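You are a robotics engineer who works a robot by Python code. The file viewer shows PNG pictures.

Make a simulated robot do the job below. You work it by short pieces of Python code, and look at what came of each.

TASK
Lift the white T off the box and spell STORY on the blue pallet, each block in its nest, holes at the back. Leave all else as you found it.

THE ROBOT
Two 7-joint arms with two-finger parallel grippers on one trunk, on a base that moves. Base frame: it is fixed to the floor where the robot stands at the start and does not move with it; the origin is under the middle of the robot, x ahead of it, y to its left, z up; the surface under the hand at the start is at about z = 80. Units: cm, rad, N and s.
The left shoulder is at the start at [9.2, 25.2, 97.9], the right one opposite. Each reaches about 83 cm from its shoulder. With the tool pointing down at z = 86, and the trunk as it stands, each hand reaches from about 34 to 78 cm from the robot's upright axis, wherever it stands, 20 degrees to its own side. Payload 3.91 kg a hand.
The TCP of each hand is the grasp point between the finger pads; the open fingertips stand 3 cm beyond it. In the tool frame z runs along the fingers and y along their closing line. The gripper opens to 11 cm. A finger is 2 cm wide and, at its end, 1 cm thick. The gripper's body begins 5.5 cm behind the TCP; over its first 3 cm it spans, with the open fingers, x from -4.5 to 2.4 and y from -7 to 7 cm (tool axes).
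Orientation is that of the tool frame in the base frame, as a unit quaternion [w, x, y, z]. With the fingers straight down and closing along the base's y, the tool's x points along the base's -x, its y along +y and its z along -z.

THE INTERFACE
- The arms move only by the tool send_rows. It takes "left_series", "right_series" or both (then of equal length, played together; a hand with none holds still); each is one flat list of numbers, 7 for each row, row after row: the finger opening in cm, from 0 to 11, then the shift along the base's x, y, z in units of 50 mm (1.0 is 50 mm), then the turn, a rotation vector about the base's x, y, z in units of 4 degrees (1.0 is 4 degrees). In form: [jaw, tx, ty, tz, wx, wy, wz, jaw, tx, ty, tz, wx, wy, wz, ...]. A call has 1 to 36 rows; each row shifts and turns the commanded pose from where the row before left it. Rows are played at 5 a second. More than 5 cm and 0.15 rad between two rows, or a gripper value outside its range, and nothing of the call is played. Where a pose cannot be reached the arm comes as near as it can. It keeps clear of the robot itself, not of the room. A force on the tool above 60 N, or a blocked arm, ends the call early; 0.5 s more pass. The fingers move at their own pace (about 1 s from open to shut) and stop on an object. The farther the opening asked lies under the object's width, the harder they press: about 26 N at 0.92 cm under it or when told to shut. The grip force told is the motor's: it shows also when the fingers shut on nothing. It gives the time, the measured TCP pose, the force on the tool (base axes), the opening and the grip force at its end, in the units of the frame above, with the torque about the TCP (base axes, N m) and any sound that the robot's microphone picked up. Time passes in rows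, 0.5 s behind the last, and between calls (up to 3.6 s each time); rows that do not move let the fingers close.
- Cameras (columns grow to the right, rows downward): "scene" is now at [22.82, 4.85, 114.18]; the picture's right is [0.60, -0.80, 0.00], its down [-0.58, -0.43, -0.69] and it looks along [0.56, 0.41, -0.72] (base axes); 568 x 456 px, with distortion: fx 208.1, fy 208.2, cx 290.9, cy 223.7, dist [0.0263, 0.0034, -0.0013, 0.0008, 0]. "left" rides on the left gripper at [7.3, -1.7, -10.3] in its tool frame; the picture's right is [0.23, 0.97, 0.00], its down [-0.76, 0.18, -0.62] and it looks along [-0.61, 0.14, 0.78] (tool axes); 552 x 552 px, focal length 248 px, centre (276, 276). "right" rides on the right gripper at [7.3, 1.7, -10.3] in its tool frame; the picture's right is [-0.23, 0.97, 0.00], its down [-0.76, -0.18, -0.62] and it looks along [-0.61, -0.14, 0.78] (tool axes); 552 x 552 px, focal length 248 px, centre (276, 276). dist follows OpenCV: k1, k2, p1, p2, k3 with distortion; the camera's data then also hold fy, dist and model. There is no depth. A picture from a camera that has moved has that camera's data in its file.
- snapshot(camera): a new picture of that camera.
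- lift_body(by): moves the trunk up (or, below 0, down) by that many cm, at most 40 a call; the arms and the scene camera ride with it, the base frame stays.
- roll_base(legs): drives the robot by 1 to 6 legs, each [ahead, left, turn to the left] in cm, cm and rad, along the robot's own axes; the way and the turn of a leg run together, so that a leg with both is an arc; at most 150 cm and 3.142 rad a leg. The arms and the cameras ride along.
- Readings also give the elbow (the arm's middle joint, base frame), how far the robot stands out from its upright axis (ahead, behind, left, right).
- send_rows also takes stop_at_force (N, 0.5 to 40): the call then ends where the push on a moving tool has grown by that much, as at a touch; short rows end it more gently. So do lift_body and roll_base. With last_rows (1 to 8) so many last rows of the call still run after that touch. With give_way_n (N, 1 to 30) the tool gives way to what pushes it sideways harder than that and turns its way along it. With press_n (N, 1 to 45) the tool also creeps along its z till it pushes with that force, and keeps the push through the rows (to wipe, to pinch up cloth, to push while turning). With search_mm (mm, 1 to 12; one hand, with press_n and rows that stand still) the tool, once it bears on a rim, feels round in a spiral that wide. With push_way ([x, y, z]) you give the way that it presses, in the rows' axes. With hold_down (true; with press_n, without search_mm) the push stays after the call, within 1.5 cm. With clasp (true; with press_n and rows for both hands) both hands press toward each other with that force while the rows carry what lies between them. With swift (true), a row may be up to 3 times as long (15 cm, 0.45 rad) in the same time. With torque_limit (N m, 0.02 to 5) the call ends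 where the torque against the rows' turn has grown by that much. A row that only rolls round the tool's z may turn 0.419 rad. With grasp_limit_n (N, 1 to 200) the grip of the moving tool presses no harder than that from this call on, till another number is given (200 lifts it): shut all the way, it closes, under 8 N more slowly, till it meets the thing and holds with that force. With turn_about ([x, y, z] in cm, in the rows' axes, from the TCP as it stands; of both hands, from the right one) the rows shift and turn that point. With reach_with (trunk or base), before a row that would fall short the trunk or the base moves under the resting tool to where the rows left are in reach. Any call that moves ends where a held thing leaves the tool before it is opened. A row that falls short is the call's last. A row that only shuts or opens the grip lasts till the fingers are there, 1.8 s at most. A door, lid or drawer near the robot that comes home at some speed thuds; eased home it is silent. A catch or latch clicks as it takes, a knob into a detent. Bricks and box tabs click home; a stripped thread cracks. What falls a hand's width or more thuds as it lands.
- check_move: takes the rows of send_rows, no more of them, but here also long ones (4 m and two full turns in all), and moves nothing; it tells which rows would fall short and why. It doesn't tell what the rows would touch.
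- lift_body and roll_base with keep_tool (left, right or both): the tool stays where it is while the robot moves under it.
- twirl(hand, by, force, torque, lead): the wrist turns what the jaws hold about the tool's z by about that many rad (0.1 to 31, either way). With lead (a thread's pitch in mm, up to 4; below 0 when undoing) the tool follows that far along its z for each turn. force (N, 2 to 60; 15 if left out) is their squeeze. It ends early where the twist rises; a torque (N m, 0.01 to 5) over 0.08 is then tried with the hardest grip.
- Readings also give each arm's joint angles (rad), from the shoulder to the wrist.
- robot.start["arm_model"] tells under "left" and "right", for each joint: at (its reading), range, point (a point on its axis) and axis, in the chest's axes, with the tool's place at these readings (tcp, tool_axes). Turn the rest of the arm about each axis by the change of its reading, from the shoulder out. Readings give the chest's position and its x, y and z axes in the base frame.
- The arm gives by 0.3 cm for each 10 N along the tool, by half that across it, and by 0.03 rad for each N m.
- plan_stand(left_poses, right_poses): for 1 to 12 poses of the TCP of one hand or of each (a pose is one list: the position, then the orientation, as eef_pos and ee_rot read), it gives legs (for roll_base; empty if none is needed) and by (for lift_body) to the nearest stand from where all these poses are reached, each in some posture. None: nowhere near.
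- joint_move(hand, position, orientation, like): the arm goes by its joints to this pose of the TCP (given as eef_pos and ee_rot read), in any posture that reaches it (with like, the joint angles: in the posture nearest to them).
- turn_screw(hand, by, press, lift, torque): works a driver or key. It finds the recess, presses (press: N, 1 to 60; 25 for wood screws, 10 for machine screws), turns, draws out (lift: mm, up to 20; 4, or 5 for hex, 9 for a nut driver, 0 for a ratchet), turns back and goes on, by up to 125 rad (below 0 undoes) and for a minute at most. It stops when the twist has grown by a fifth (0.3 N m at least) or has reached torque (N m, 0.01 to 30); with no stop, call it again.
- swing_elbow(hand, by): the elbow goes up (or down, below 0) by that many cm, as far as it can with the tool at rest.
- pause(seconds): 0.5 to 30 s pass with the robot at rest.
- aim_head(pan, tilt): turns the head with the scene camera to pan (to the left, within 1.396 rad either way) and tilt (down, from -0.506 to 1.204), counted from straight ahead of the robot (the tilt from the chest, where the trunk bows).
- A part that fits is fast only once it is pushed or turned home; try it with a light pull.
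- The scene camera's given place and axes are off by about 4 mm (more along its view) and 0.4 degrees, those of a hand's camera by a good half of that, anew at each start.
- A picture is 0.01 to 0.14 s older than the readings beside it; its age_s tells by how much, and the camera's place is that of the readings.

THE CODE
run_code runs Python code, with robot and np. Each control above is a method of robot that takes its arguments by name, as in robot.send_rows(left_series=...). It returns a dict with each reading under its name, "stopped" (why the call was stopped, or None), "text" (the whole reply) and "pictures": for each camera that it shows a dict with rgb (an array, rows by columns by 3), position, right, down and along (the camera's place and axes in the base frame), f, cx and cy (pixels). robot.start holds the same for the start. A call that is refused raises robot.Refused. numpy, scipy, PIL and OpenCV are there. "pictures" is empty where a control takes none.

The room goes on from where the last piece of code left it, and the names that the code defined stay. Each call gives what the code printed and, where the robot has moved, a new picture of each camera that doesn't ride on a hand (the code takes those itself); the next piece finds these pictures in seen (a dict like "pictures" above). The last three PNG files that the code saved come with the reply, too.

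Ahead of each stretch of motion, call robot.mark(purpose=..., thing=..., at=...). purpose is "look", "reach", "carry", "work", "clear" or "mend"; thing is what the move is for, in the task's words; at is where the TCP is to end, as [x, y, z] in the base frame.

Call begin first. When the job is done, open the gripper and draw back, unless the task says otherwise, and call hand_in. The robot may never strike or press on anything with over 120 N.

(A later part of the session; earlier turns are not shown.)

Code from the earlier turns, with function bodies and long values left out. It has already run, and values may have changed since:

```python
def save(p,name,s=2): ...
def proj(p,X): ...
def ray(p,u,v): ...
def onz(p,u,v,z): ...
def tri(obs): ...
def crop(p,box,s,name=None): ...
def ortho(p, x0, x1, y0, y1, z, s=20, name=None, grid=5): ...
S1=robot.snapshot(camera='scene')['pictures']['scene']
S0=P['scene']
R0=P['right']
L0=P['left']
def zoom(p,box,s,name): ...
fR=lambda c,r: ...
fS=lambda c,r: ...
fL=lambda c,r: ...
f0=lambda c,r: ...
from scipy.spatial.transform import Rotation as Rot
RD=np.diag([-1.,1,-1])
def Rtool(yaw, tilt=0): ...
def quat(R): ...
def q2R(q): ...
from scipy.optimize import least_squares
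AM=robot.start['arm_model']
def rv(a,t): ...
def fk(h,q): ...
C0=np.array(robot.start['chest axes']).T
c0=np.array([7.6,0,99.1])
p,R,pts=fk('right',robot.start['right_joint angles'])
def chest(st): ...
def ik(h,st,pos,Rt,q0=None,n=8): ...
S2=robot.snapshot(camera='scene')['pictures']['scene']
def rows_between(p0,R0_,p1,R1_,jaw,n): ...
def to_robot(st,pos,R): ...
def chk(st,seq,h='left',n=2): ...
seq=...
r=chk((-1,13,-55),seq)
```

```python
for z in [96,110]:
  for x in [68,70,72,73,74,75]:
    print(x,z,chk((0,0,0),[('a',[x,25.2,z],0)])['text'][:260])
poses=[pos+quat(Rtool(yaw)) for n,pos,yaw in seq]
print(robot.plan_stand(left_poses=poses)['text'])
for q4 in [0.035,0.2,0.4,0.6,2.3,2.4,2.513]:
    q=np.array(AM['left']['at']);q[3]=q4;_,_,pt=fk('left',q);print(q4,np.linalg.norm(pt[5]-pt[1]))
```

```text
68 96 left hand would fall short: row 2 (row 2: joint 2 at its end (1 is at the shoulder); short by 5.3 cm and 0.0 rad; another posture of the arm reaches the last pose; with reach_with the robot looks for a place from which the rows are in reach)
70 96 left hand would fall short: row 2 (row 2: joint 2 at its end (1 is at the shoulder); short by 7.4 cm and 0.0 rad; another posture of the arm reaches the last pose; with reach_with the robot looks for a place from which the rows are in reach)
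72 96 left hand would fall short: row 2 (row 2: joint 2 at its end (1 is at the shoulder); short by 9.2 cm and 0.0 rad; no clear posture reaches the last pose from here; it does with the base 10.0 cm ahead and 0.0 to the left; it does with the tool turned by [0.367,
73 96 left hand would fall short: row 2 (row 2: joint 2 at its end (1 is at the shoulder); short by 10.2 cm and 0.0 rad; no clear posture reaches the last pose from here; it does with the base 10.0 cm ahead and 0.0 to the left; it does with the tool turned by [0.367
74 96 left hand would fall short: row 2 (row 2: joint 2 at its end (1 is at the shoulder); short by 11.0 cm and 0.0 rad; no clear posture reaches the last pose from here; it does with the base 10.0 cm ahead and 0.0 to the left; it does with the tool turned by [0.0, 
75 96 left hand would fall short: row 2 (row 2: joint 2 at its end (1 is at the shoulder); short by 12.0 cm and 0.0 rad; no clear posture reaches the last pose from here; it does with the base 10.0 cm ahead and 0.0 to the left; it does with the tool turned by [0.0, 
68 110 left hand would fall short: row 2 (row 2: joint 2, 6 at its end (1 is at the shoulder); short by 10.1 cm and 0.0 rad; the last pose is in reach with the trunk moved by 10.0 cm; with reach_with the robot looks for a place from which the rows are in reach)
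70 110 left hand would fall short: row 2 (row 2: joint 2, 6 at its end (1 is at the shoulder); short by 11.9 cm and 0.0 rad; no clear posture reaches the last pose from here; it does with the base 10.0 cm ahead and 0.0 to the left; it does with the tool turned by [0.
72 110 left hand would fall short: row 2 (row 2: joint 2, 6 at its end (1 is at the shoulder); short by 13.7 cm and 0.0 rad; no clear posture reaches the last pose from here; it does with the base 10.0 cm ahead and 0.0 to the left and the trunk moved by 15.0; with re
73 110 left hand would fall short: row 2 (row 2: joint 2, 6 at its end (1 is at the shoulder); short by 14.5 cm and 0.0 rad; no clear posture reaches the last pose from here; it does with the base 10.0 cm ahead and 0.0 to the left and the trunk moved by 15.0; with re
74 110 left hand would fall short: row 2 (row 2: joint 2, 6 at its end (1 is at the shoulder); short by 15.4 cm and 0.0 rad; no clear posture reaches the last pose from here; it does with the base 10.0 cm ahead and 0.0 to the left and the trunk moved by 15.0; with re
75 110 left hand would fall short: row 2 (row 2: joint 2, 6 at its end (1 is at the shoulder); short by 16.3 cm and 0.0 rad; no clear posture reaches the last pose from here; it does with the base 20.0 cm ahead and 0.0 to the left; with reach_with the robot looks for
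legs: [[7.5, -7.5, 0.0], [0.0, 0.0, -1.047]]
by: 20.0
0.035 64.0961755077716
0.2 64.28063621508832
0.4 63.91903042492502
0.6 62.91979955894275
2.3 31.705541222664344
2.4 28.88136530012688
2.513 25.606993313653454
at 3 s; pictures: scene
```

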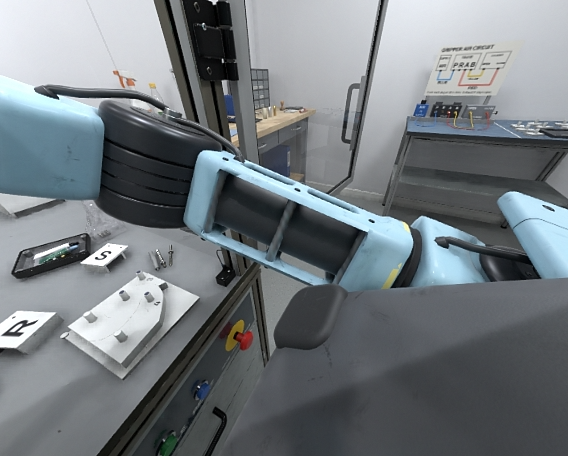

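```python
def seqA(Tyaw,Tt): return [('Tpre',[80,16,103],Tyaw,Tt),('T',[85,17,95.8],Tyaw,Tt),('Tup',[84,17,99],Tyaw,Tt),('Tout',[72,22,98],Tyaw+20,Tt),('n2u',[48.7,36.3,89],Tyaw+61,Tt),('n2',[48.7,36.3,85],Tyaw+61,Tt),('n2u',[48.7,36.3,91],Tyaw+61,Tt),
 ('Su',[71,-19.5,90],-70),('S',[71,-19.5,84],-70),('Su',[70,-18,90],-70),('n1u',[48.5,44,90],3),('n1',[48.5,44,85],3),('n1u',[48.5,44,90],3),('Ou',[71,26,90],-15),('n3u',[49,28.5,90],-177),('n3',[49,28.5,85],-177),('R',[65,-4.7,88],-158),('n4',[49.5,20.6,85],-177),('Y',[79,3,84],-60),('n5',[50,12.5,85],-177)]
def stand(sh,h):
    o=rv([0,0,1],np.radians(h))@[9.2,25.2,0];return (round(sh[0]-o[0],1),round(sh[1]-o[1],1),h)
for sh in [(22,18),(23,15),(23,19)]:
  for h in [-44,-48,-52]:
    st=stand(sh,h)
    for Ty,Tt in [(32,20),(-148,-20)]:
        try: print(sh,st,'post',round(np.hypot(43.4-st[0],-29.5-st[1]),1),Ty,chk(st,seqA(Ty,Tt),n=1)['text'][:170])
        except robot.Refused as e: print(e)
```

```text
row 20 goes too far
row 20 goes too far
row 20 goes too far
row 20 goes too far
row 20 goes too far
row 20 goes too far
row 20 goes too far
row 20 goes too far
row 20 goes too far
row 20 goes too far
row 20 goes too far
row 20 goes too far
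row 20 goes too far
row 20 goes too far
row 20 goes too far
row 20 goes too far
row 20 goes too far
row 20 goes too far
at 3 s; pictures: scene
```

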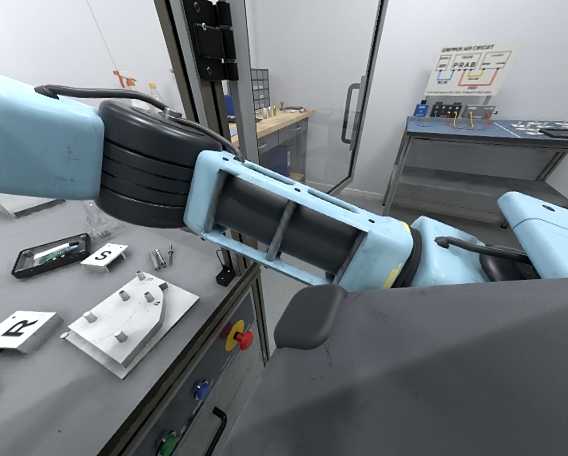

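```python
for sh in [(22,18),(23,15),(23,19)]:
  for h in [-44,-48,-52]:
    st=stand(sh,h)
    for Ty,Tt in [(32,20),(-148,-20)]:
        try: print(sh,[float(v) for v in st],'post',round(np.hypot(43.4-st[0],-29.5-st[1]),1),Ty,chk(st,seqA(Ty,Tt)[:19],n=1)['text'][:170])
        except robot.Refused as e: print(e)
```

```text
(22, 18) [-2.1, 6.3, -44.0] post 57.9 32 left hand would fall short: row 8, 9, 10 (row 8: joint 2 at its end (1 is at the shoulder); short by 2.9 cm and 0.14 rad; another posture of the arm reaches the last pose
(22, 18) [-2.1, 6.3, -44.0] post 57.9 -148 left hand would fall short: row 8, 9, 10 (row 8: joint 2 at its end (1 is at the shoulder); short by 4.0 cm and 0.035 rad; another posture of the arm reaches the last pos
(22, 18) [-2.9, 8.0, -48.0] post 59.6 32 left hand would fall short: row 8, 9, 10 (row 8: joint 2 at its end (1 is at the shoulder); short by 1.7 cm and 0.087 rad; another posture of the arm reaches the last pos
(22, 18) [-2.9, 8.0, -48.0] post 59.6 -148 left hand would fall short: row 8, 9, 10 (row 8: joint 2 at its end (1 is at the shoulder); short by 2.1 cm and 0.017 rad; another posture of the arm reaches the last pos
(22, 18) [-3.5, 9.7, -52.0] post 61.1 32 left hand would fall short: row 8 (row 8: joint 2 at its end (1 is at the shoulder); short by 0.5 cm and 0.017 rad; another posture of the arm reaches the last pose; with
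(22, 18) [-3.5, 9.7, -52.0] post 61.1 -148 left hand would fall short: row 8 (row 8: joint 2 at its end (1 is at the shoulder); short by 0.8 cm and 0.0 rad; another posture of the arm reaches the last pose; with r
(23, 15) [-1.1, 3.3, -44.0] post 55.3 32 every row is in reach
(23, 15) [-1.1, 3.3, -44.0] post 55.3 -148 left hand would fall short: row 8 (row 8: joint 2 at its end (1 is at the shoulder); short by 0.5 cm and 0.0 rad; another posture of the arm reaches the last pose; with r
(23, 15) [-1.9, 5.0, -48.0] post 56.9 32 every row is in reach
(23, 15) [-1.9, 5.0, -48.0] post 56.9 -148 every row is in reach
(23, 15) [-2.5, 6.7, -52.0] post 58.5 32 every row is in reach
(23, 15) [-2.5, 6.7, -52.0] post 58.5 -148 every row is in reach
(23, 19) [-1.1, 7.3, -44.0] post 57.7 32 left hand would fall short: row 8, 9, 10 (row 8: joint 2 at its end (1 is at the shoulder); short by 3.6 cm and 0.175 rad; another posture of the arm reaches the last pos
(23, 19) [-1.1, 7.3, -44.0] post 57.7 -148 left hand would fall short: row 8, 9, 10 (row 8: joint 2 at its end (1 is at the shoulder); short by 4.3 cm and 0.035 rad; another posture of the arm reaches the last pos
(23, 19) [-1.9, 9.0, -48.0] post 59.5 32 left hand would fall short: row 8, 9, 10 (row 8: joint 2 at its end (1 is at the shoulder); short by 1.8 cm and 0.087 rad; another posture of the arm reaches the last pos
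(23, 19) [-1.9, 9.0, -48.0] post 59.5 -148 left hand would fall short: row 8, 9, 10 (row 8: joint 2 at its end (1 is at the shoulder); short by 2.3 cm and 0.017 rad; another posture of the arm reaches the last pos
(23, 19) [-2.5, 10.7, -52.0] post 61.0 32 left hand would fall short: row 8, 9 (row 8: joint 2 at its end (1 is at the shoulder); short by 0.6 cm and 0.035 rad; another posture of the arm reaches the last pose; w
(23, 19) [-2.5, 10.7, -52.0] post 61.0 -148 left hand would fall short: row 8, 9 (row 8: joint 2 at its end (1 is at the shoulder); short by 0.9 cm and 0.0 rad; another posture of the arm reaches the last pose; wit
at 3 s; pictures: scene
```

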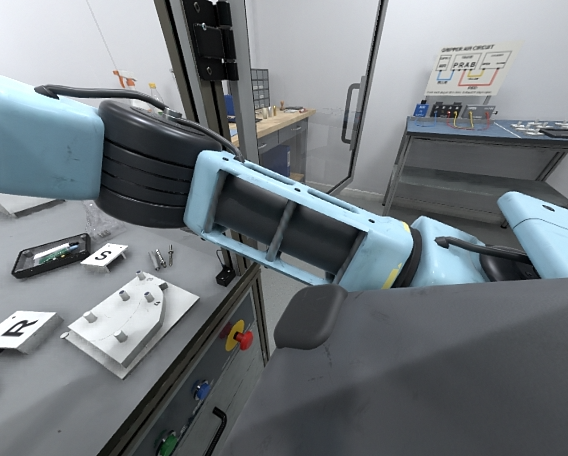

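```python
for sh in [(23,15),(22,16),(24,14),(23.3,17)]:
  for h in [-54,-57,-60]:
    st=stand(sh,h)
    print(sh,[float(v) for v in st],'post',round(np.hypot(43.4-st[0],-29.5-st[1]),1),chk(st,seqA(-148,-15)[:19],n=1)['text'][:150])
```

```text
(23, 15) [-2.8, 7.6, -54.0] post 59.3 every row is in reach
(23, 15) [-3.1, 9.0, -57.0] post 60.4 left hand would fall short: row 5, 6, 7, 11, 12, 13, 14 (row 5: joint 2, 6 at its end (1 is at the shoulder); short by 1.2 cm and 0.017 rad; another p
(23, 15) [-3.4, 10.4, -60.0] post 61.5 left hand would fall short: row 5, 6, 7, 11, 12, 13, 14 (row 5: joint 2, 6 at its end (1 is at the shoulder); short by 2.9 cm and 0.07 rad; another po
(22, 16) [-3.8, 8.6, -54.0] post 60.7 every row is in reach
(22, 16) [-4.1, 10.0, -57.0] post 61.8 every row is in reach
(22, 16) [-4.4, 11.4, -60.0] post 62.9 left hand would fall short: row 5, 6, 7 (row 5: joint 2, 6 at its end (1 is at the shoulder); short by 1.3 cm and 0.035 rad; another posture of the ar
(24, 14) [-1.8, 6.6, -54.0] post 57.8 left hand would fall short: row 5, 6, 7 (row 5: joint 2, 6 at its end (1 is at the shoulder); short by 0.9 cm and 0.017 rad; another posture of the ar
(24, 14) [-2.1, 8.0, -57.0] post 59.0 left hand would fall short: row 5, 6, 7 (row 5: joint 2, 6 at its end (1 is at the shoulder); short by 2.7 cm and 0.07 rad; another posture of the arm
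(24, 14) [-2.4, 9.4, -60.0] post 60.1 left hand would fall short: row 5, 6, 7, 11, 12, 13, 14, 16 (row 5: joint 2, 6 at its end (1 is at the shoulder); short by 4.5 cm and 0.105 rad; anoth
(23.3, 17) [-2.5, 9.6, -54.0] post 60.3 every row is in reach
(23.3, 17) [-2.8, 11.0, -57.0] post 61.4 left hand would fall short: row 6 (row 6: joint 2, 6 at its end (1 is at the shoulder); short by 2.0 cm and 0.0 rad; another posture of the arm reache
(23.3, 17) [-3.1, 12.4, -60.0] post 62.6 left hand would fall short: row 5, 6, 7 (row 5: joint 2, 6 at its end (1 is at the shoulder); short by 1.8 cm and 0.052 rad; another posture of the ar
at 3 s; pictures: scene
```

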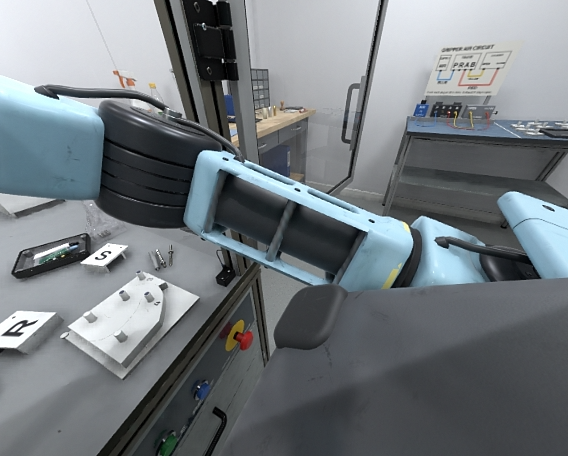

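```python
robot.mark(purpose="reach",thing="white T on the box",at=[55.9,11.8,104.9])
r=robot.roll_base(legs=[[-4.2,7.0,-0.15],[0,0,-0.766]])
print(r['text'])
if not r['stopped']:
    robot.mark(purpose="look",thing="letter blocks and blue pallet",at=list(map(float,r['left_eef_pos'])))
    r=robot.aim_head(pan=1.25,tilt=0.65)
cur=r
def snap(c='left'):
    global cur
    r=robot.snapshot(camera=c); p=r['pictures'][c]
    p['tcp']=np.array(r['left_eef_pos'] if 'left_eef_pos' in r else cur['left_eef_pos']);p['R']=q2R(r['left_ee_rot'] if 'left_ee_rot' in r else cur['left_ee_rot'])
    return p
S3=snap('scene');L1=snap('left')
save(S3,'a.png',3);save(L1,'b.png',2)
ortho(S3,35,95,-30,55,83,16,'c.png')
```

```text
time: 6.3
left_eef_pos: [56.04, 11.33, 104.79]
left_ee_rot: [-0.001, 0.447, 0.895, 0.0]
left_wrist_force: [-0.3, 0.1, 0.3]
left_moment: [0.01, -0.02, 0.03]
left_opening: 11.0
left_finger_force: 0.1
left_joint angles: [1.138, 2.138, -0.106, 1.868, 2.194, -1.81, 0.199]
left_elbow: [41.07, 36.82, 114.92]
right_eef_pos: [30.41, -27.21, 101.93]
right_ee_rot: [0.0, 0.446, 0.895, 0.001]
right_wrist_force: [0.6, 0.6, 0.3]
right_moment: [-0.01, -0.02, -0.03]
right_opening: 10.99
right_finger_force: 0.1
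right_joint angles: [2.468, -0.063, -1.164, 1.269, -1.428, 2.009, -1.726]
right_elbow: [4.81, -37.34, 107.46]
trunk travel left (down, up): [-23.8, 27.7]
robot x, y, heading: [-3.81, 7.65, -0.924]
stands out: [52.8, 32.2, 60.7, 31.2]
chest position: [0.86, 1.39, 99.06]
chest axes: [[0.4808, -0.6392, -0.6001], [0.7993, 0.601, 0.0002], [0.3605, -0.4798, 0.7999]]
head pan, tilt: [-1.101, 0.621]
at 9 s; pictures: scene, a.png, b.png, c.png
```

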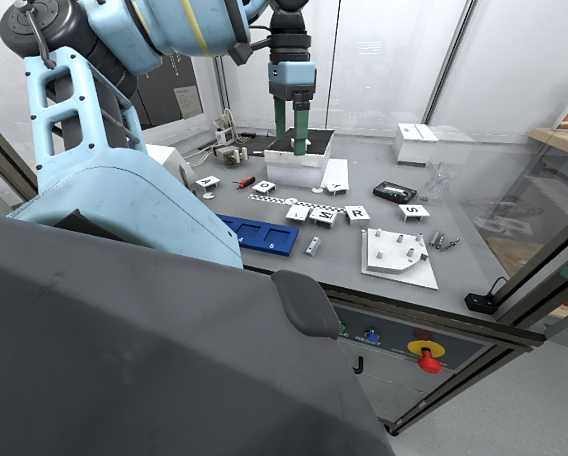

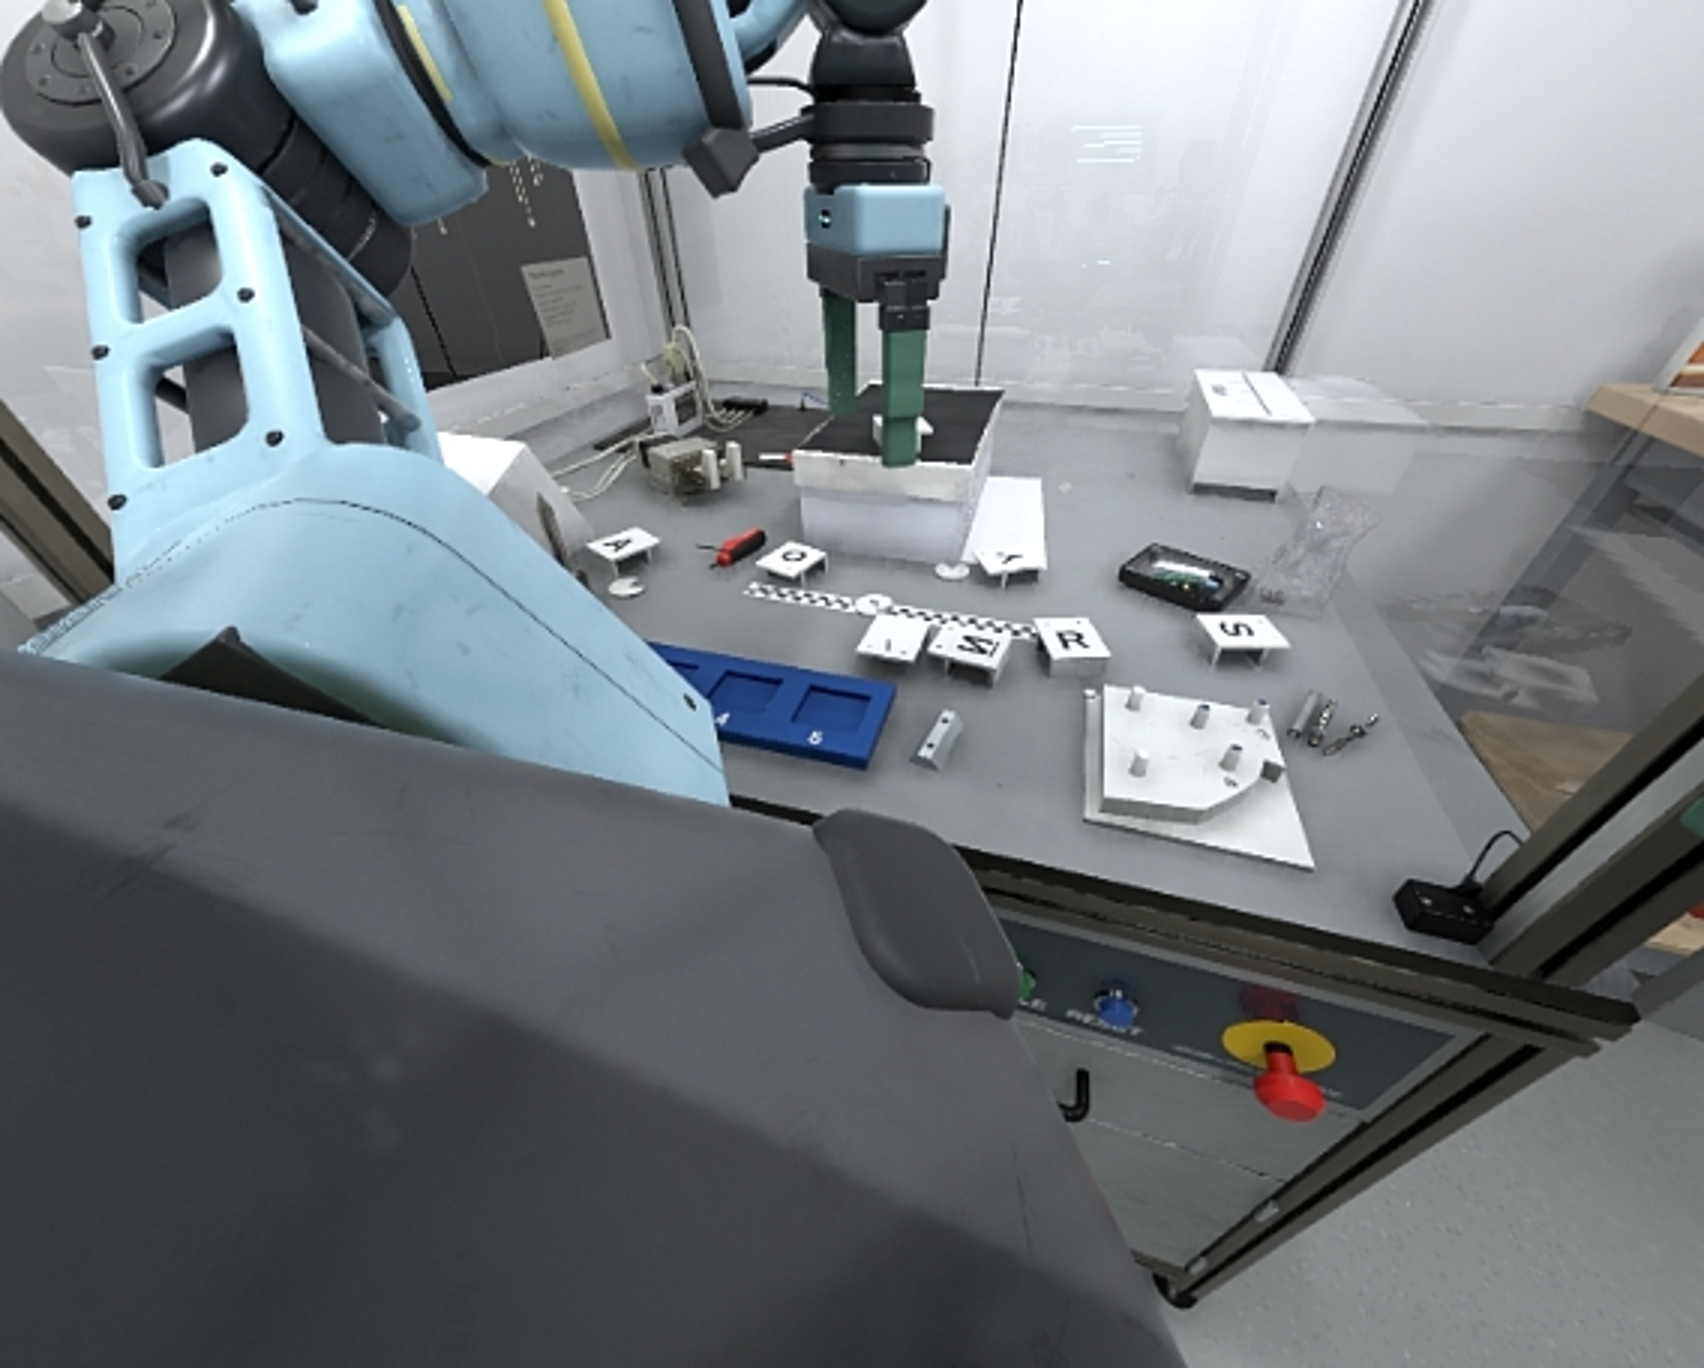

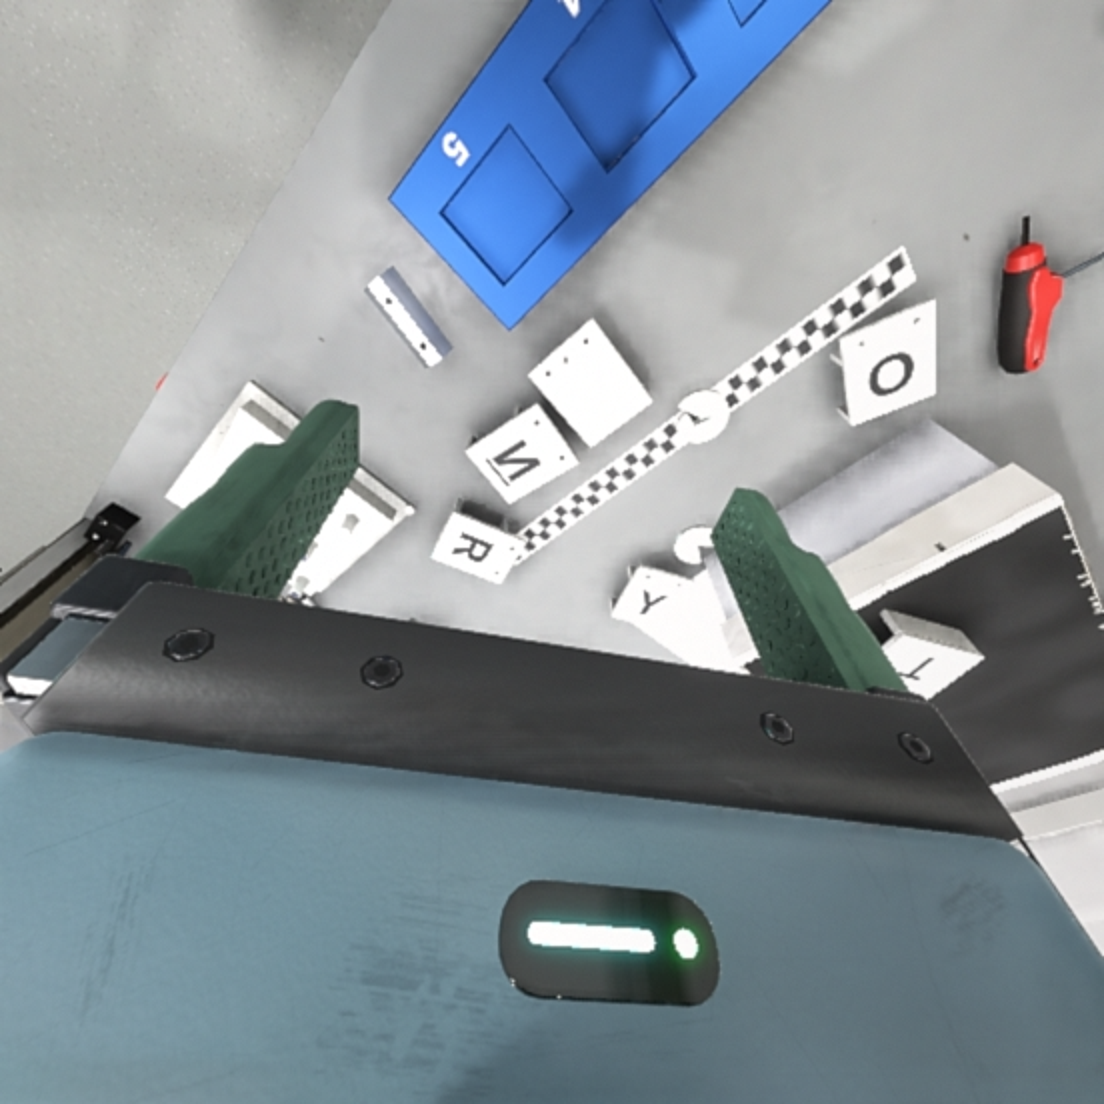

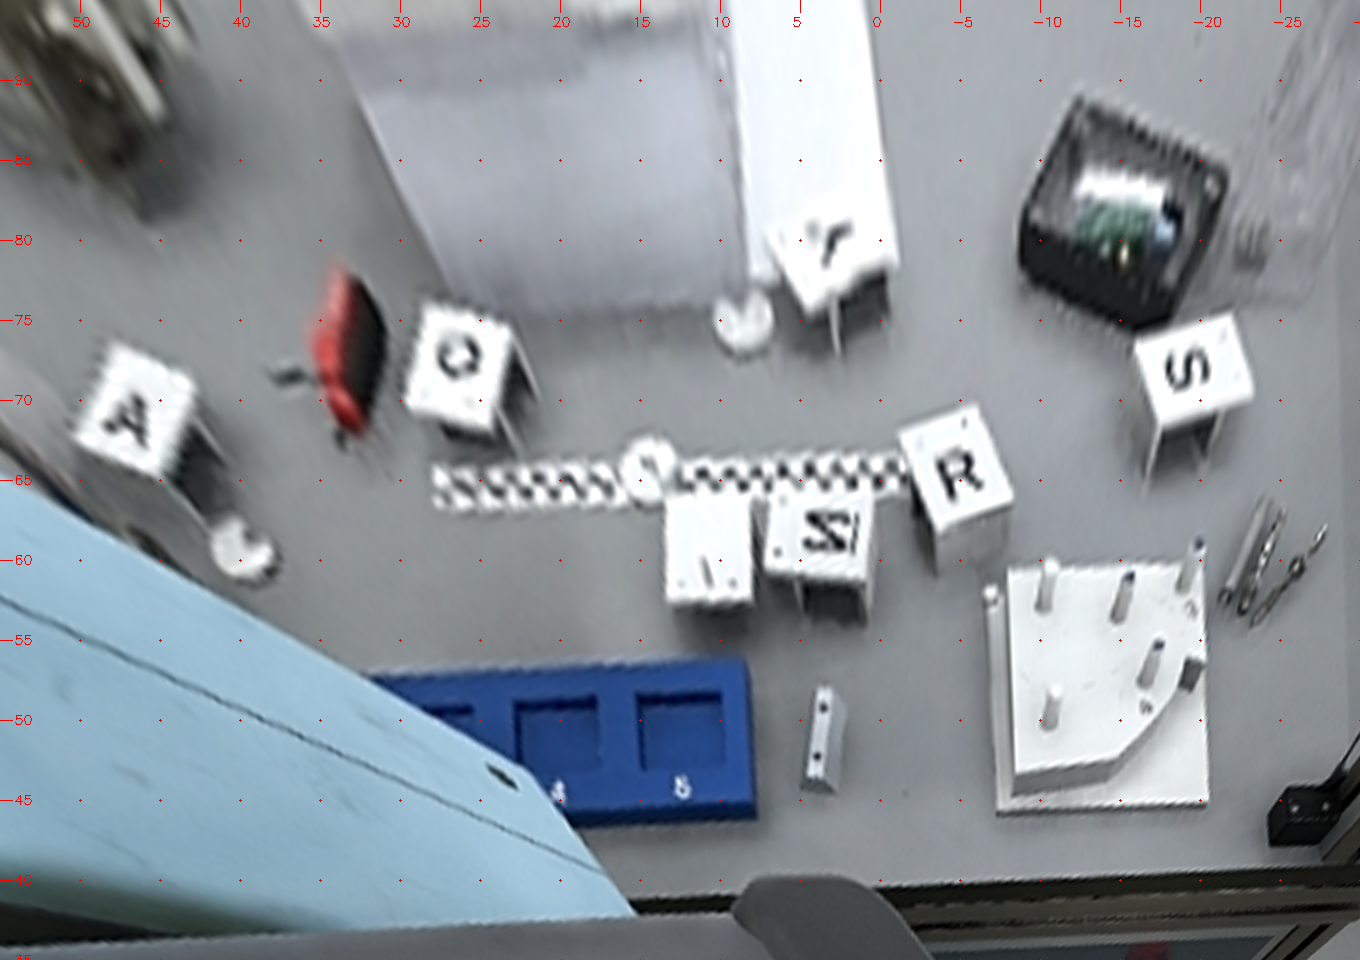

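```python
zoom(L1,(290,230,552,400),5,'a.png')
zoom(L1,(150,0,400,300),4,'b.png')
zoom(L1,(380,100,540,230),8,'c.png')
print(L1['position'],L1['tcp'],L1['R'].T@(L1['position']-L1['tcp']), L1['R'].T@L1['along'])
print(robot.snapshot(camera='left').keys())
```

```text
[ 50.32  16.18 115.07] [ 56.06  11.4  104.74] [  7.27259994  -1.70449114 -10.33      ] [-0.60750196  0.14153036  0.7817    ]
dict_keys(['stopped', 'text', 'taken', 'pictures'])
at 9 s; pictures: a.png, b.png, c.png
```

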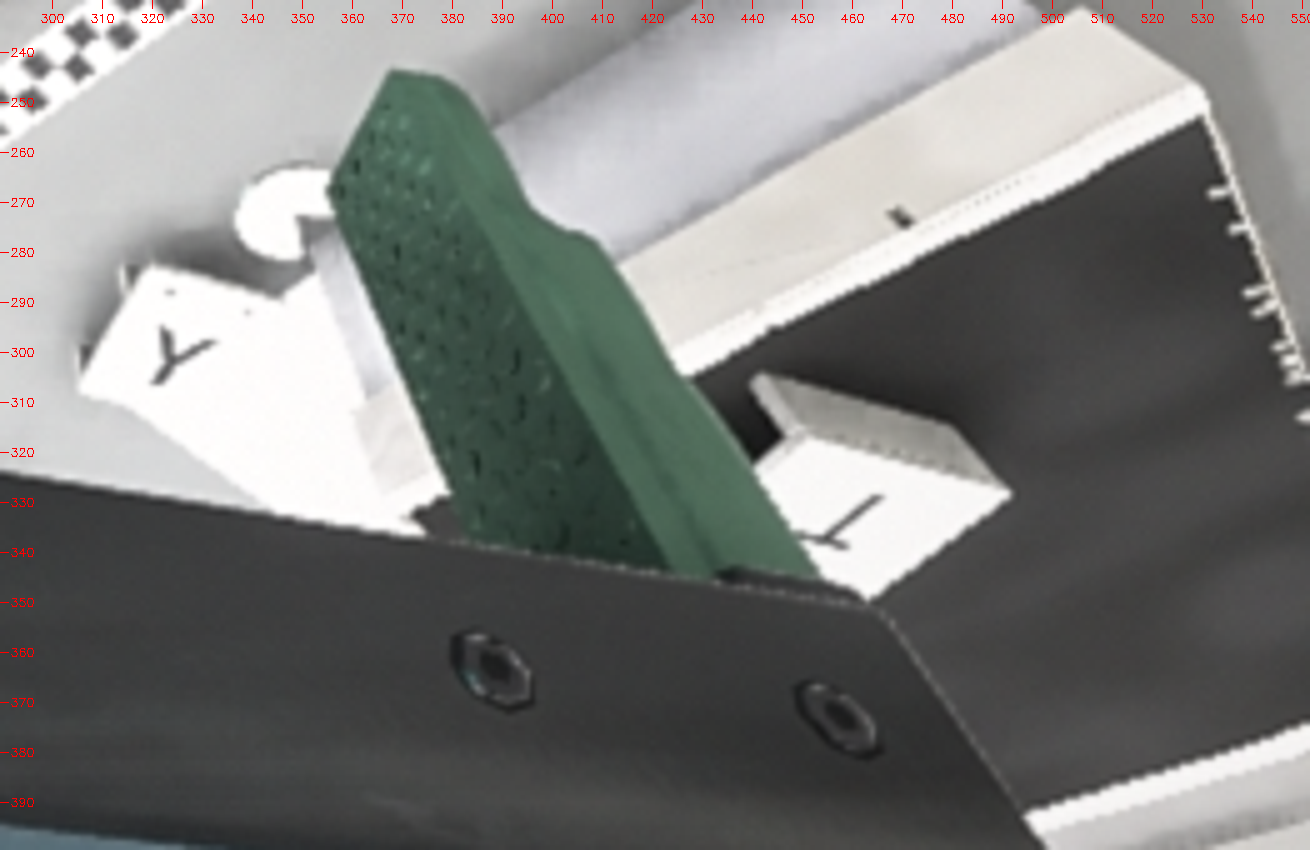

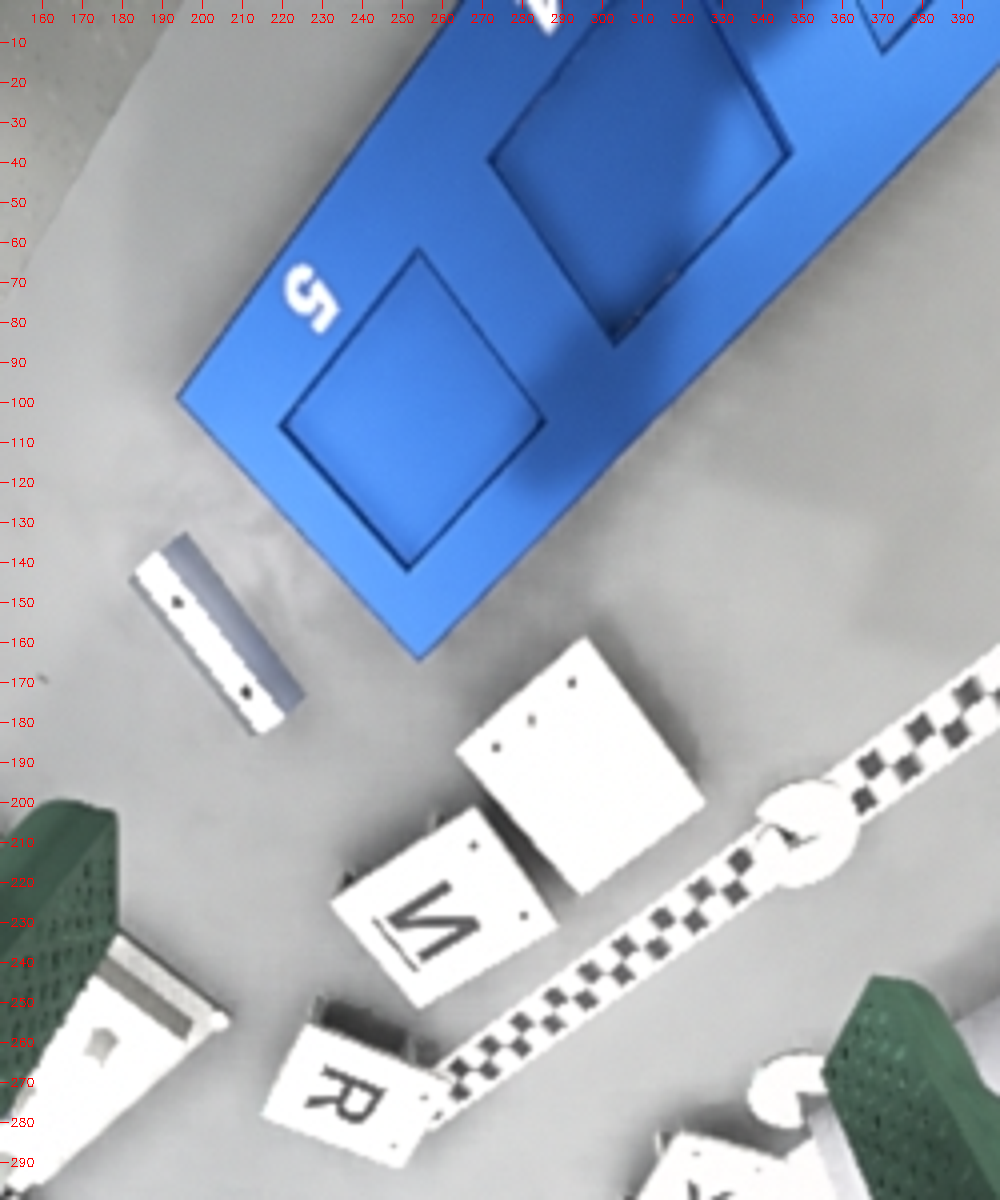

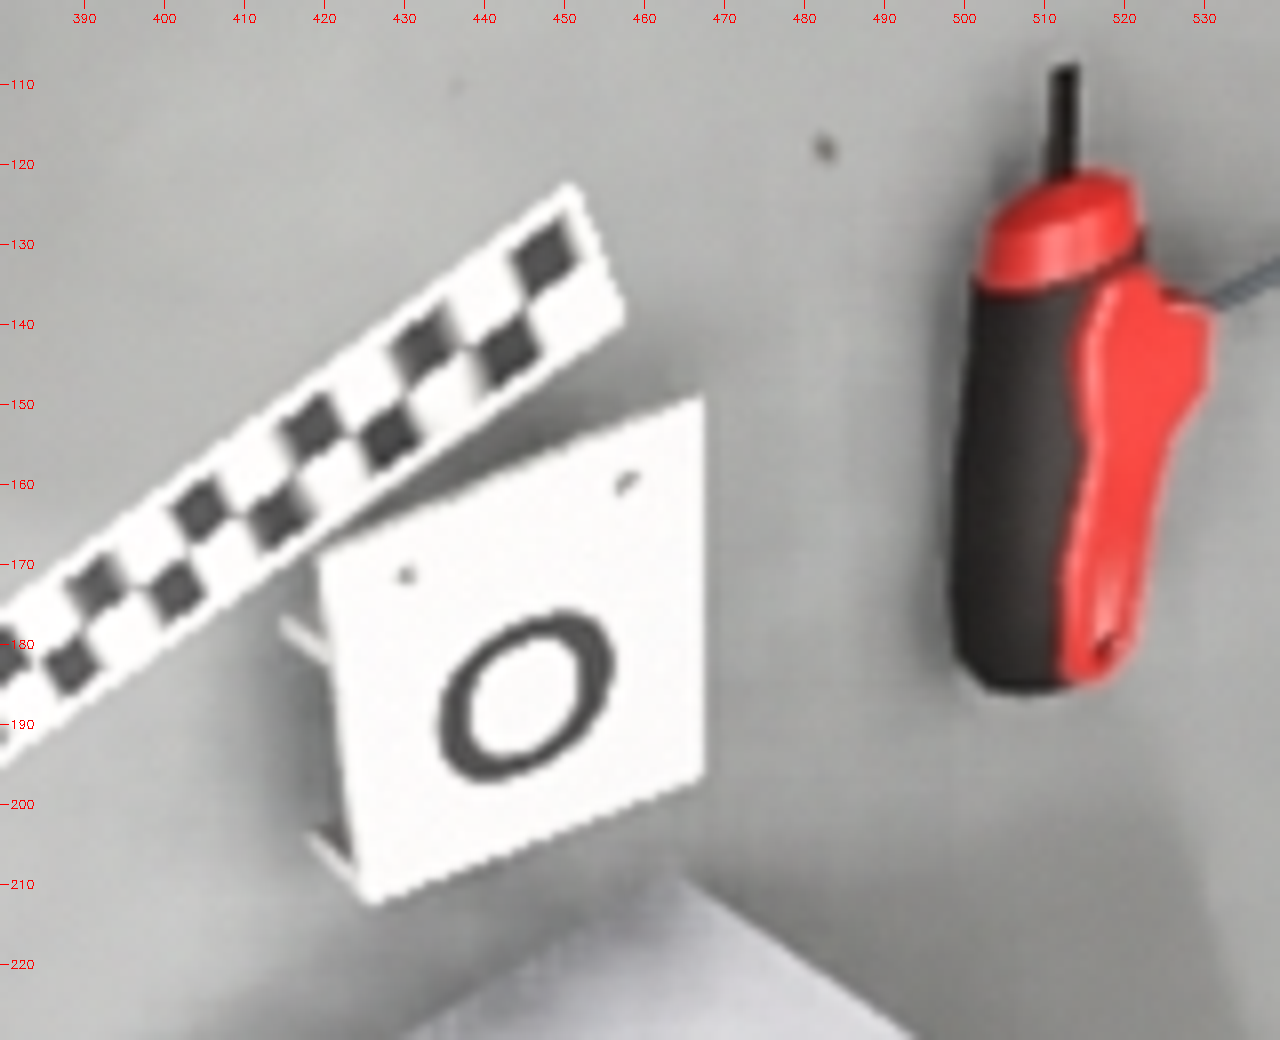

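```python
for n,p,c in [('S0',S0,'scene'),('S1',S1,'scene'),('S2',S2,'scene'),('S3',S3,'scene'),('R0',R0,'right'),('L0',L0,'left'),('L1',L1,'left')]:
    p['name']=n;p['cam']=c
OBS={k:list(v) for k,v in pts.items()}
def add(k,*o): OBS.setdefault(k,[]).extend(o)
ga=lambda c,r:(L1,290+c/5,230+r/5);gb=lambda c,r:(L1,150+c/4,r/4);gc=lambda c,r:(L1,380+c/8,100+r/8)
f0b=lambda c,r:(S0,340+c/7,180+r/7); f1b=lambda c,r:(S1,170+c/8,140+r/8)
add('pal back right',gb(420,662),f0b(210,375));add('pal front right',gb(177,398));add('n5 BR',gb(408,574),f0b(134,393));add('n5 BL',gb(547,422));add('n5 FL',gb(418,247));add('n4 BR',gb(615,347))
add('n4 FR',gb(487,159),fR(1111,126),fL(162,200));add('n4 BL',gb(794,153),fL(412,378));add('n5 FR',gb(278,425),fR(681,259))
add('R FL',gb(311,1023),f0b(752,402));add('R FR',gb(261,1115),f0b(976,437));add('R BR',gb(400,1170),f0b(903,277));add('R BL',gb(450,1082),f0b(696,248),fS(738,223))
add('N1',gb(331,903));add('N2',gb(474,806));add('N3',gb(417,1009));add('I1',gb(456,750));add('I2',gb(585,635));add('spot',gb(43,679));add('hole1',gb(178,602),f0b(290,605));add('hole2',gb(246,692),f0b(347,530))
add('strip FL',gc(571,181),f0(102,705),f1b(235,752));add('strip BL',gc(627,322),f0(143,670),f1b(262,705))
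add('O BL',gc(316,554),f0(272,680));add('O BR',gc(705,394),f0(160,613),f1b(265,645));add('O FR',gc(705,778),f0(286,552));add('O FL',gc(367,908),f0(396,606),f1b(495,577))
add('T FL',ga(802,436),f0(675,147)) ; OBS.pop('T FL')
add('T FR',ga(802,436),f0(718,222)); add('T FL',ga(1013,494),f0(672,146)); add('T FRb',ga(757,372),f0(693,299)); add('T FLb',ga(950,427),f0(655,222))
add('box FL',ga(1203,88),f0(362,250)); add('boxspot',ga(901,217),f1b(512,298))
def corr(p,m,e=np.zeros(6)):
    A=np.array([p['right'],p['down'],p['along']]).T
    q=dict(p);q['position']=p['position']+A@(m[:3]+e[:3]);B=A@Rot.from_rotvec(m[3:]+e[3:]).as_matrix()
    q['right'],q['down'],q['along']=B.T;return q
def BA(verbose=True):
    global MO,PE,XX
    pics={o[0]['name']:o[0] for v in OBS.values() for o in v};pn=list(pics);cams=['scene','left','right'];ks=[k for k in OBS if len(OBS[k])>1]
    X0=np.array([tri(OBS[k])[0] for k in ks])
    sm=np.array([[.3,.3,.5,.006,.006,.006],[.18,.18,.3,.0035,.0035,.0035],[.18,.18,.3,.0035,.0035,.0035]]);se=np.array([.05]*3+[.0012]*3)
    idx={n:[(i,o[1],o[2]) for i,k in enumerate(ks) for o in OBS[k] if o[0]['name']==n] for n in pn}
    idx={n:np.array(v) for n,v in idx.items()}
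    def un(x): return x[:18].reshape(3,6)*sm,x[18:18+6*len(pn)].reshape(-1,6)*se,x[18+6*len(pn):].reshape(-1,3)
    def f(x):
        M,E,X=un(x);out=[x[:18+6*len(pn)]]
        for j,n in enumerate(pn):
            q=corr(pics[n],M[cams.index(pics[n]['cam'])],E[j]);a=idx[n]
            out.append(((proj(q,X[a[:,0].astype(int)])-a[:,1:])/0.5).ravel())
        return np.concatenate(out)
    s=least_squares(f,np.r_[np.zeros(18+6*len(pn)),X0.ravel()],loss='soft_l1',f_scale=2)
    M,E,X=un(s.x);MO=dict(zip(cams,M));PE=dict(zip(pn,E));XX=dict(zip(ks,X))
    sd=np.sqrt(np.diag(np.linalg.inv(s.jac.T@s.jac)))
    print('mount',M.round(4),'sd left',(sd[6:12]*sm[1]).round(4))
    if verbose:
      for k in ks:
        if verbose is True or k.startswith(verbose): print(k,XX[k].round(2),[(o[0]['name'],round(float(np.linalg.norm(proj(C(o[0]),XX[k])-o[1:])),1)) for o in OBS[k]])
def C(p): return corr(p,MO[p['cam']],PE.get(p['name'],np.zeros(6)))
BA()
```

```text
Traceback (most recent call last):
  File "code17", line 4, in <module>
    OBS={k:list(v) for k,v in pts.items()}
                              ^^^^^^^^^
AttributeError: 'numpy.ndarray' object has no attribute 'items'. Did you mean: 'item'?
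at 9 s; pictures: none, as the robot has not moved
```

```python
OBS={'pal back right':[fR(679,611),fS(411,486)],
'pal front right':[fR(571,157),fS(361,764)],
'n5 BR':[fR(731,507),fS(343,533),],
'n5 BL':[fR(999,433),fS(158,528),fL(132,337)],
'n5 FL':[fR(977,169),fS(106,671)],
'n4 BR':[fR(1125,398),fS(76,522),fL(223,349)],
'R FL':[fR(256,975),fS(806,336)],
'R FR':[fR(107,1067),fS(953,304)],
'R BR':[fR(260,1200),fS(871,200)],
'N1':[fR(384,842),fS(678,393)],
'N2':[fR(654,811),fS(477,364)],
'N3':[fR(419,1018),fS(696,288)],
'I1':[fR(666,737),fS(443,403)],
'I2':[fR(905,688),fS(280,390),fL(98,462)],
'spot':[fR(122,360),fS(746,765)],
'hole1':[fR(403,380),fS(536,673)],
'hole2':[fR(426,533),fS(562,579)],
}
def add(k,*o): OBS.setdefault(k,[]).extend(o)
ga=lambda c,r:(L1,290+c/5,230+r/5);gb=lambda c,r:(L1,150+c/4,r/4);gc=lambda c,r:(L1,380+c/8,100+r/8)
f0b=lambda c,r:(S0,340+c/7,180+r/7); f1b=lambda c,r:(S1,170+c/8,140+r/8)
add('pal back right',gb(420,662),f0b(210,375));add('pal front right',gb(177,398));add('n5 BR',gb(408,574),f0b(134,393));add('n5 BL',gb(547,422));add('n5 FL',gb(418,247));add('n4 BR',gb(615,347))
add('n4 FR',gb(487,159),fR(1111,126),fL(162,200));add('n4 BL',gb(794,153),fL(412,378));add('n5 FR',gb(278,425),fR(681,259))
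add('R FL',gb(311,1023),f0b(752,402));add('R FR',gb(261,1115),f0b(976,437));add('R BR',gb(400,1170),f0b(903,277));add('R BL',gb(450,1082),f0b(696,248),fS(738,223))
add('N1',gb(331,903));add('N2',gb(474,806));add('N3',gb(417,1009));add('I1',gb(456,750));add('I2',gb(585,635));add('spot',gb(43,679));add('hole1',gb(178,602),f0b(290,605));add('hole2',gb(246,692),f0b(347,530))
add('strip FL',gc(571,181),f0(102,705),f1b(235,752));add('strip BL',gc(627,322),f0(143,670),f1b(262,705))
add('O BL',gc(316,554),f0(272,680));add('O BR',gc(705,394),f0(160,613),f1b(265,645));add('O FR',gc(705,778),f0(286,552));add('O FL',gc(367,908),f0(396,606),f1b(495,577))
add('T FR',ga(802,436),f0(718,222)); add('T FL',ga(1013,494),f0(672,146)); add('T FRb',ga(757,372),f0(693,299)); add('T FLb',ga(950,427),f0(655,222))
add('box FL',ga(1203,88),f0(362,250)); add('boxspot',ga(901,217),f1b(512,298))
def corr(p,m,e=np.zeros(6)):
    A=np.array([p['right'],p['down'],p['along']]).T
    q=dict(p);q['position']=p['position']+A@(m[:3]+e[:3]);B=A@Rot.from_rotvec(m[3:]+e[3:]).as_matrix()
    q['right'],q['down'],q['along']=B.T;return q
def BA(verbose=True):
    global MO,PE,XX
    ks=[k for k in OBS if len(OBS[k])>1]
    pics={o[0]['name']:o[0] for k in ks for o in OBS[k]};pn=list(pics);cams=['scene','left','right']
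    X0=np.array([tri(OBS[k])[0] for k in ks])
    sm=np.array([[.3,.3,.5,.006,.006,.006],[.18,.18,.3,.0035,.0035,.0035],[.18,.18,.3,.0035,.0035,.0035]]);se=np.array([.05]*3+[.0012]*3)
    idx={n:[(i,o[1],o[2]) for i,k in enumerate(ks) for o in OBS[k] if o[0]['name']==n] for n in pn}
    idx={n:np.array(v) for n,v in idx.items()}
    def un(x): return x[:18].reshape(3,6)*sm,x[18:18+6*len(pn)].reshape(-1,6)*se,x[18+6*len(pn):].reshape(-1,3)
    def f(x):
        M,E,X=un(x);out=[x[:18+6*len(pn)]]
        for j,n in enumerate(pn):
            q=corr(pics[n],M[cams.index(pics[n]['cam'])],E[j]);a=idx[n]
            out.append(((proj(q,X[a[:,0].astype(int)])-a[:,1:])/0.5).ravel())
        return np.concatenate(out)
    s=least_squares(f,np.r_[np.zeros(18+6*len(pn)),X0.ravel()],loss='soft_l1',f_scale=2)
    M,E,X=un(s.x);MO=dict(zip(cams,M));PE=dict(zip(pn,E));XX=dict(zip(ks,X))
    sd=np.sqrt(np.diag(np.linalg.inv(s.jac.T@s.jac)))
    print('mount',M.round(4),'sd left',(sd[6:12]*sm[1]).round(4))
    if verbose:
      for k in ks:
        if verbose is True or k.startswith(verbose): print(k,XX[k].round(2),[(o[0]['name'],round(float(np.linalg.norm(proj(C(o[0]),XX[k])-np.array(o[1:]))),1)) for o in OBS[k]])
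def C(p): return corr(p,MO[p['cam']],PE.get(p['name'],np.zeros(6)))
np.set_printoptions(suppress=True,linewidth=150)
BA()
```

```text
mount [[ 0.088   0.3521  0.3018 -0.      0.0022 -0.0001]
 [ 0.0004 -0.0857  0.1139  0.0001 -0.001  -0.0039]
 [ 0.0381  0.1392 -0.3891 -0.002  -0.001   0.001 ]] sd left [0.1514 0.1426 0.1994 0.0029 0.0028 0.0024]
pal back right [55.26  8.49 81.31] [('R0', 0.1), ('S1', 0.3), ('L1', 0.1), ('S0', 0.2)]
pal front right [45.92  8.02 81.4 ] [('R0', 0.3), ('S1', 0.3), ('L1', 0.3)]
n5 BR [53.14  9.97 81.47] [('R0', 0.2), ('S1', 0.4), ('L1', 0.2), ('S0', 0.1)]
n5 BL [52.81 15.51 81.6 ] [('R0', 0.1), ('S1', 0.6), ('L0', 0.3), ('L1', 0.5)]
n5 FL [47.85 15.3  81.5 ] [('R0', 0.1), ('S1', 0.0), ('L1', 0.1)]
n4 BR [52.71 17.99 81.54] [('R0', 0.3), ('S1', 0.1), ('L0', 0.2), ('L1', 0.2)]
R FL [62.25 -3.82 82.22] [('R0', 0.2), ('S1', 0.3), ('L1', 0.1), ('S0', 0.5)]
R FR [64.05 -8.68 82.5 ] [('R0', 0.2), ('S1', 0.3), ('L1', 0.1), ('S0', 0.0)]
R BR [70.17 -6.47 82.27] [('R0', 0.1), ('S1', 0.3), ('L1', 0.1), ('S0', 0.2)]
N1 [59.16  0.53 82.09] [('R0', 0.2), ('S1', 0.5), ('L1', 0.1)]
N2 [59.62  7.04 82.39] [('R0', 0.4), ('S1', 0.2), ('L1', 0.2)]
N3 [64.43 -0.05 82.32] [('R0', 0.3), ('S1', 0.5), ('L1', 0.2)]
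I1 [57.85  7.75 82.23] [('R0', 0.4), ('S1', 0.4), ('L1', 0.2)]
I2 [57.83 13.13 82.17] [('R0', 0.2), ('S1', 0.7), ('L0', 0.3), ('L1', 0.3)]
spot [47.71 -1.88 80.02] [('R0', 0.2), ('S1', 0.2), ('L1', 0.2)]
hole1 [49.16  3.87 81.11] [('R0', 0.2), ('S1', 0.1), ('L1', 0.1), ('S0', 0.1)]
hole2 [52.3   3.47 81.18] [('R0', 0.1), ('S1', 0.1), ('L1', 0.1), ('S0', 0.1)]
n4 FR [47.75 17.75 81.34] [('L1', 0.4), ('R0', 0.1), ('L0', 0.6)]
n4 BL [52.43 23.5  81.61] [('L1', 0.2), ('L0', 0.3)]
n5 FR [48.11  9.72 81.45] [('L1', 0.1), ('R0', 0.1)]
R BL [67.86 -1.4  82.44] [('L1', 0.0), ('S0', 0.2), ('S1', 0.3)]
strip FL [67.02 29.72 79.97] [('L1', 0.0), ('S0', 0.2), ('S1', 0.1)]
strip BL [69.45 29.73 80.18] [('L1', 0.0), ('S0', 0.5), ('S1', 0.4)]
O BL [68.65 24.26 82.23] [('L1', 0.0), ('S0', 0.0)]
O BR [70.09 29.54 82.24] [('L1', 0.1), ('S0', 0.2), ('S1', 0.3)]
O FR [76.39 27.96 82.25] [('L1', 0.1), ('S0', 0.2)]
O FL [74.82 22.75 82.6 ] [('L1', 0.2), ('S0', 0.1), ('S1', 0.5)]
T FR [81.75 17.94 94.14] [('L1', 0.1), ('S0', 0.1)]
T FL [87.44 21.43 94.18] [('L1', 0.1), ('S0', 0.1)]
T FRb [82.01 17.98 91.76] [('L1', 0.0), ('S0', 0.1)]
T FLb [87.49 21.33 91.81] [('L1', 0.1), ('S0', 0.2)]
box FL [78.82 28.11 92.06] [('L1', 0.0), ('S0', 0.1)]
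boxspot [79.32 22.34 91.39] [('L1', 0.1), ('S1', 0.3)]
at 9 s; pictures: none, as the robot has not moved
```

```python
def now(): return np.array(cur['left_eef_pos']),q2R(cur['left_ee_rot'])
def yt(R):
    e=Rot.from_matrix(R@RD).as_euler('ZYX',degrees=True);return e[0],-e[1],e[2]
YAW=[-53.]
def plan(wps,jaw,vmax=4.2,wmax=0.135,cut=4.0,nmin=2,jaw0=None,jawspan=(0.0,0.6)):
    p0,R0_=now();y0,t0,r0=yt(R0_);y0+=360*round((YAW[0]-y0)/360)
    W=[np.r_[p0,y0,t0,r0]]+[np.r_[w[0],w[1],w[2] if len(w)>2 else 0,w[3] if len(w)>3 else 0] for w in wps]
    D=[W[0]]
    for i in range(1,len(W)-1):
        a,b,c=W[i-1],W[i],W[i+1];la=np.linalg.norm((b-a)[:3]);lc=np.linalg.norm((c-b)[:3])
        A=b+(a-b)*min(.5,cut/la);B=b+(c-b)*min(.5,cut/lc)
        D+=[(1-t)**2*A+2*t*(1-t)*b+t*t*B for t in np.linspace(0,1,12)]
    D=np.array(D+[W[-1]]);d=np.diff(D,axis=0)
    s=np.r_[0,np.cumsum(np.maximum(np.linalg.norm(d[:,:3],axis=1)/vmax,np.radians(np.linalg.norm(d[:,3:],axis=1))/wmax)+1e-9)]
    n=nmin
    while True:
        k=np.arange(n);v=np.minimum(1,np.minimum(k+.7,n-k-.3)/2.5)
        if v.sum()>=s[-1]:break
        n+=1
    u=np.r_[0,np.cumsum(v)]/v.sum();Q=np.array([np.interp(u*s[-1],s,D[:,j]) for j in range(6)]).T
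    Rs=[Rot.from_euler('ZYX',[q[3],-q[4],q[5]],degrees=True).as_matrix()@RD for q in Q];rows=[]
    for i in range(n):
        j=jaw if jaw0 is None else np.interp(u[i+1],jawspan,[jaw0,jaw])
        rows+=[float(j),*map(float,(Q[i+1,:3]-Q[i,:3])/5),*map(float,np.degrees(Rot.from_matrix(Rs[i+1]@Rs[i].T).as_rotvec())/4)]
    return rows
def show(r):
    print('stopped',r['stopped'],'| pos',r['left_eef_pos'],'ypr',np.round(yt(q2R(r['left_ee_rot'])),2),'F',r['left_wrist_force'],'M',r['left_moment'],'open',r['left_opening'],'grip',r['left_finger_force'],'\n  q',r['left_joint angles'],'elbow',r['left_elbow'],{k:v for k,v in r.items() if k not in robot.start and k!='pictures'})
def go(wps,jaw,opts={},**kw):
    global cur
    rows=plan(wps,jaw,**kw);t=robot.check_move(left_series=rows)['text']
    if 'every row' not in t: print('NOT RUN',t);return False
    cur=robot.send_rows(left_series=rows,**opts);YAW[0]=wps[-1][1];print(len(rows)//7,'rows',end=' ');show(cur);return not cur['stopped']
NP=[1]
def lsnap():
    NP[0]+=1;p=snap('left');p['name']='L%d'%NP[0];p['cam']='left';globals()[p['name']]=p;print(p['name']);return p
robot.mark(purpose="reach",thing="white T on the box",at=[85.5,17.1,96.15])
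go([([76,15,103.5],-125,-11),([84.6,16.55,100.0],-148.5,-15)],8.0,jaw0=11,cut=8)
p=lsnap();save(p,'a.png',2)
ortho(C(p),78,94,9,25,94.2,60,'b.png',grid=1)
```

```text
15 rows stopped None | pos [84.36, 16.32, 100.01] ypr [-148.5   -15.03    0.06] F [-0.9, 0.1, -0.9] M [0.01, 0.0, -0.01] open 8.0 grip 0.1 
  q [0.119, 2.129, 0.29, 0.757, 1.904, -1.559, -2.227] elbow [51.01, 22.44, 112.4] {"left joints allow a turn about the tool's z of": [0.698, -5.411]}
L2
at 12 s; pictures: scene, a.png, b.png
```

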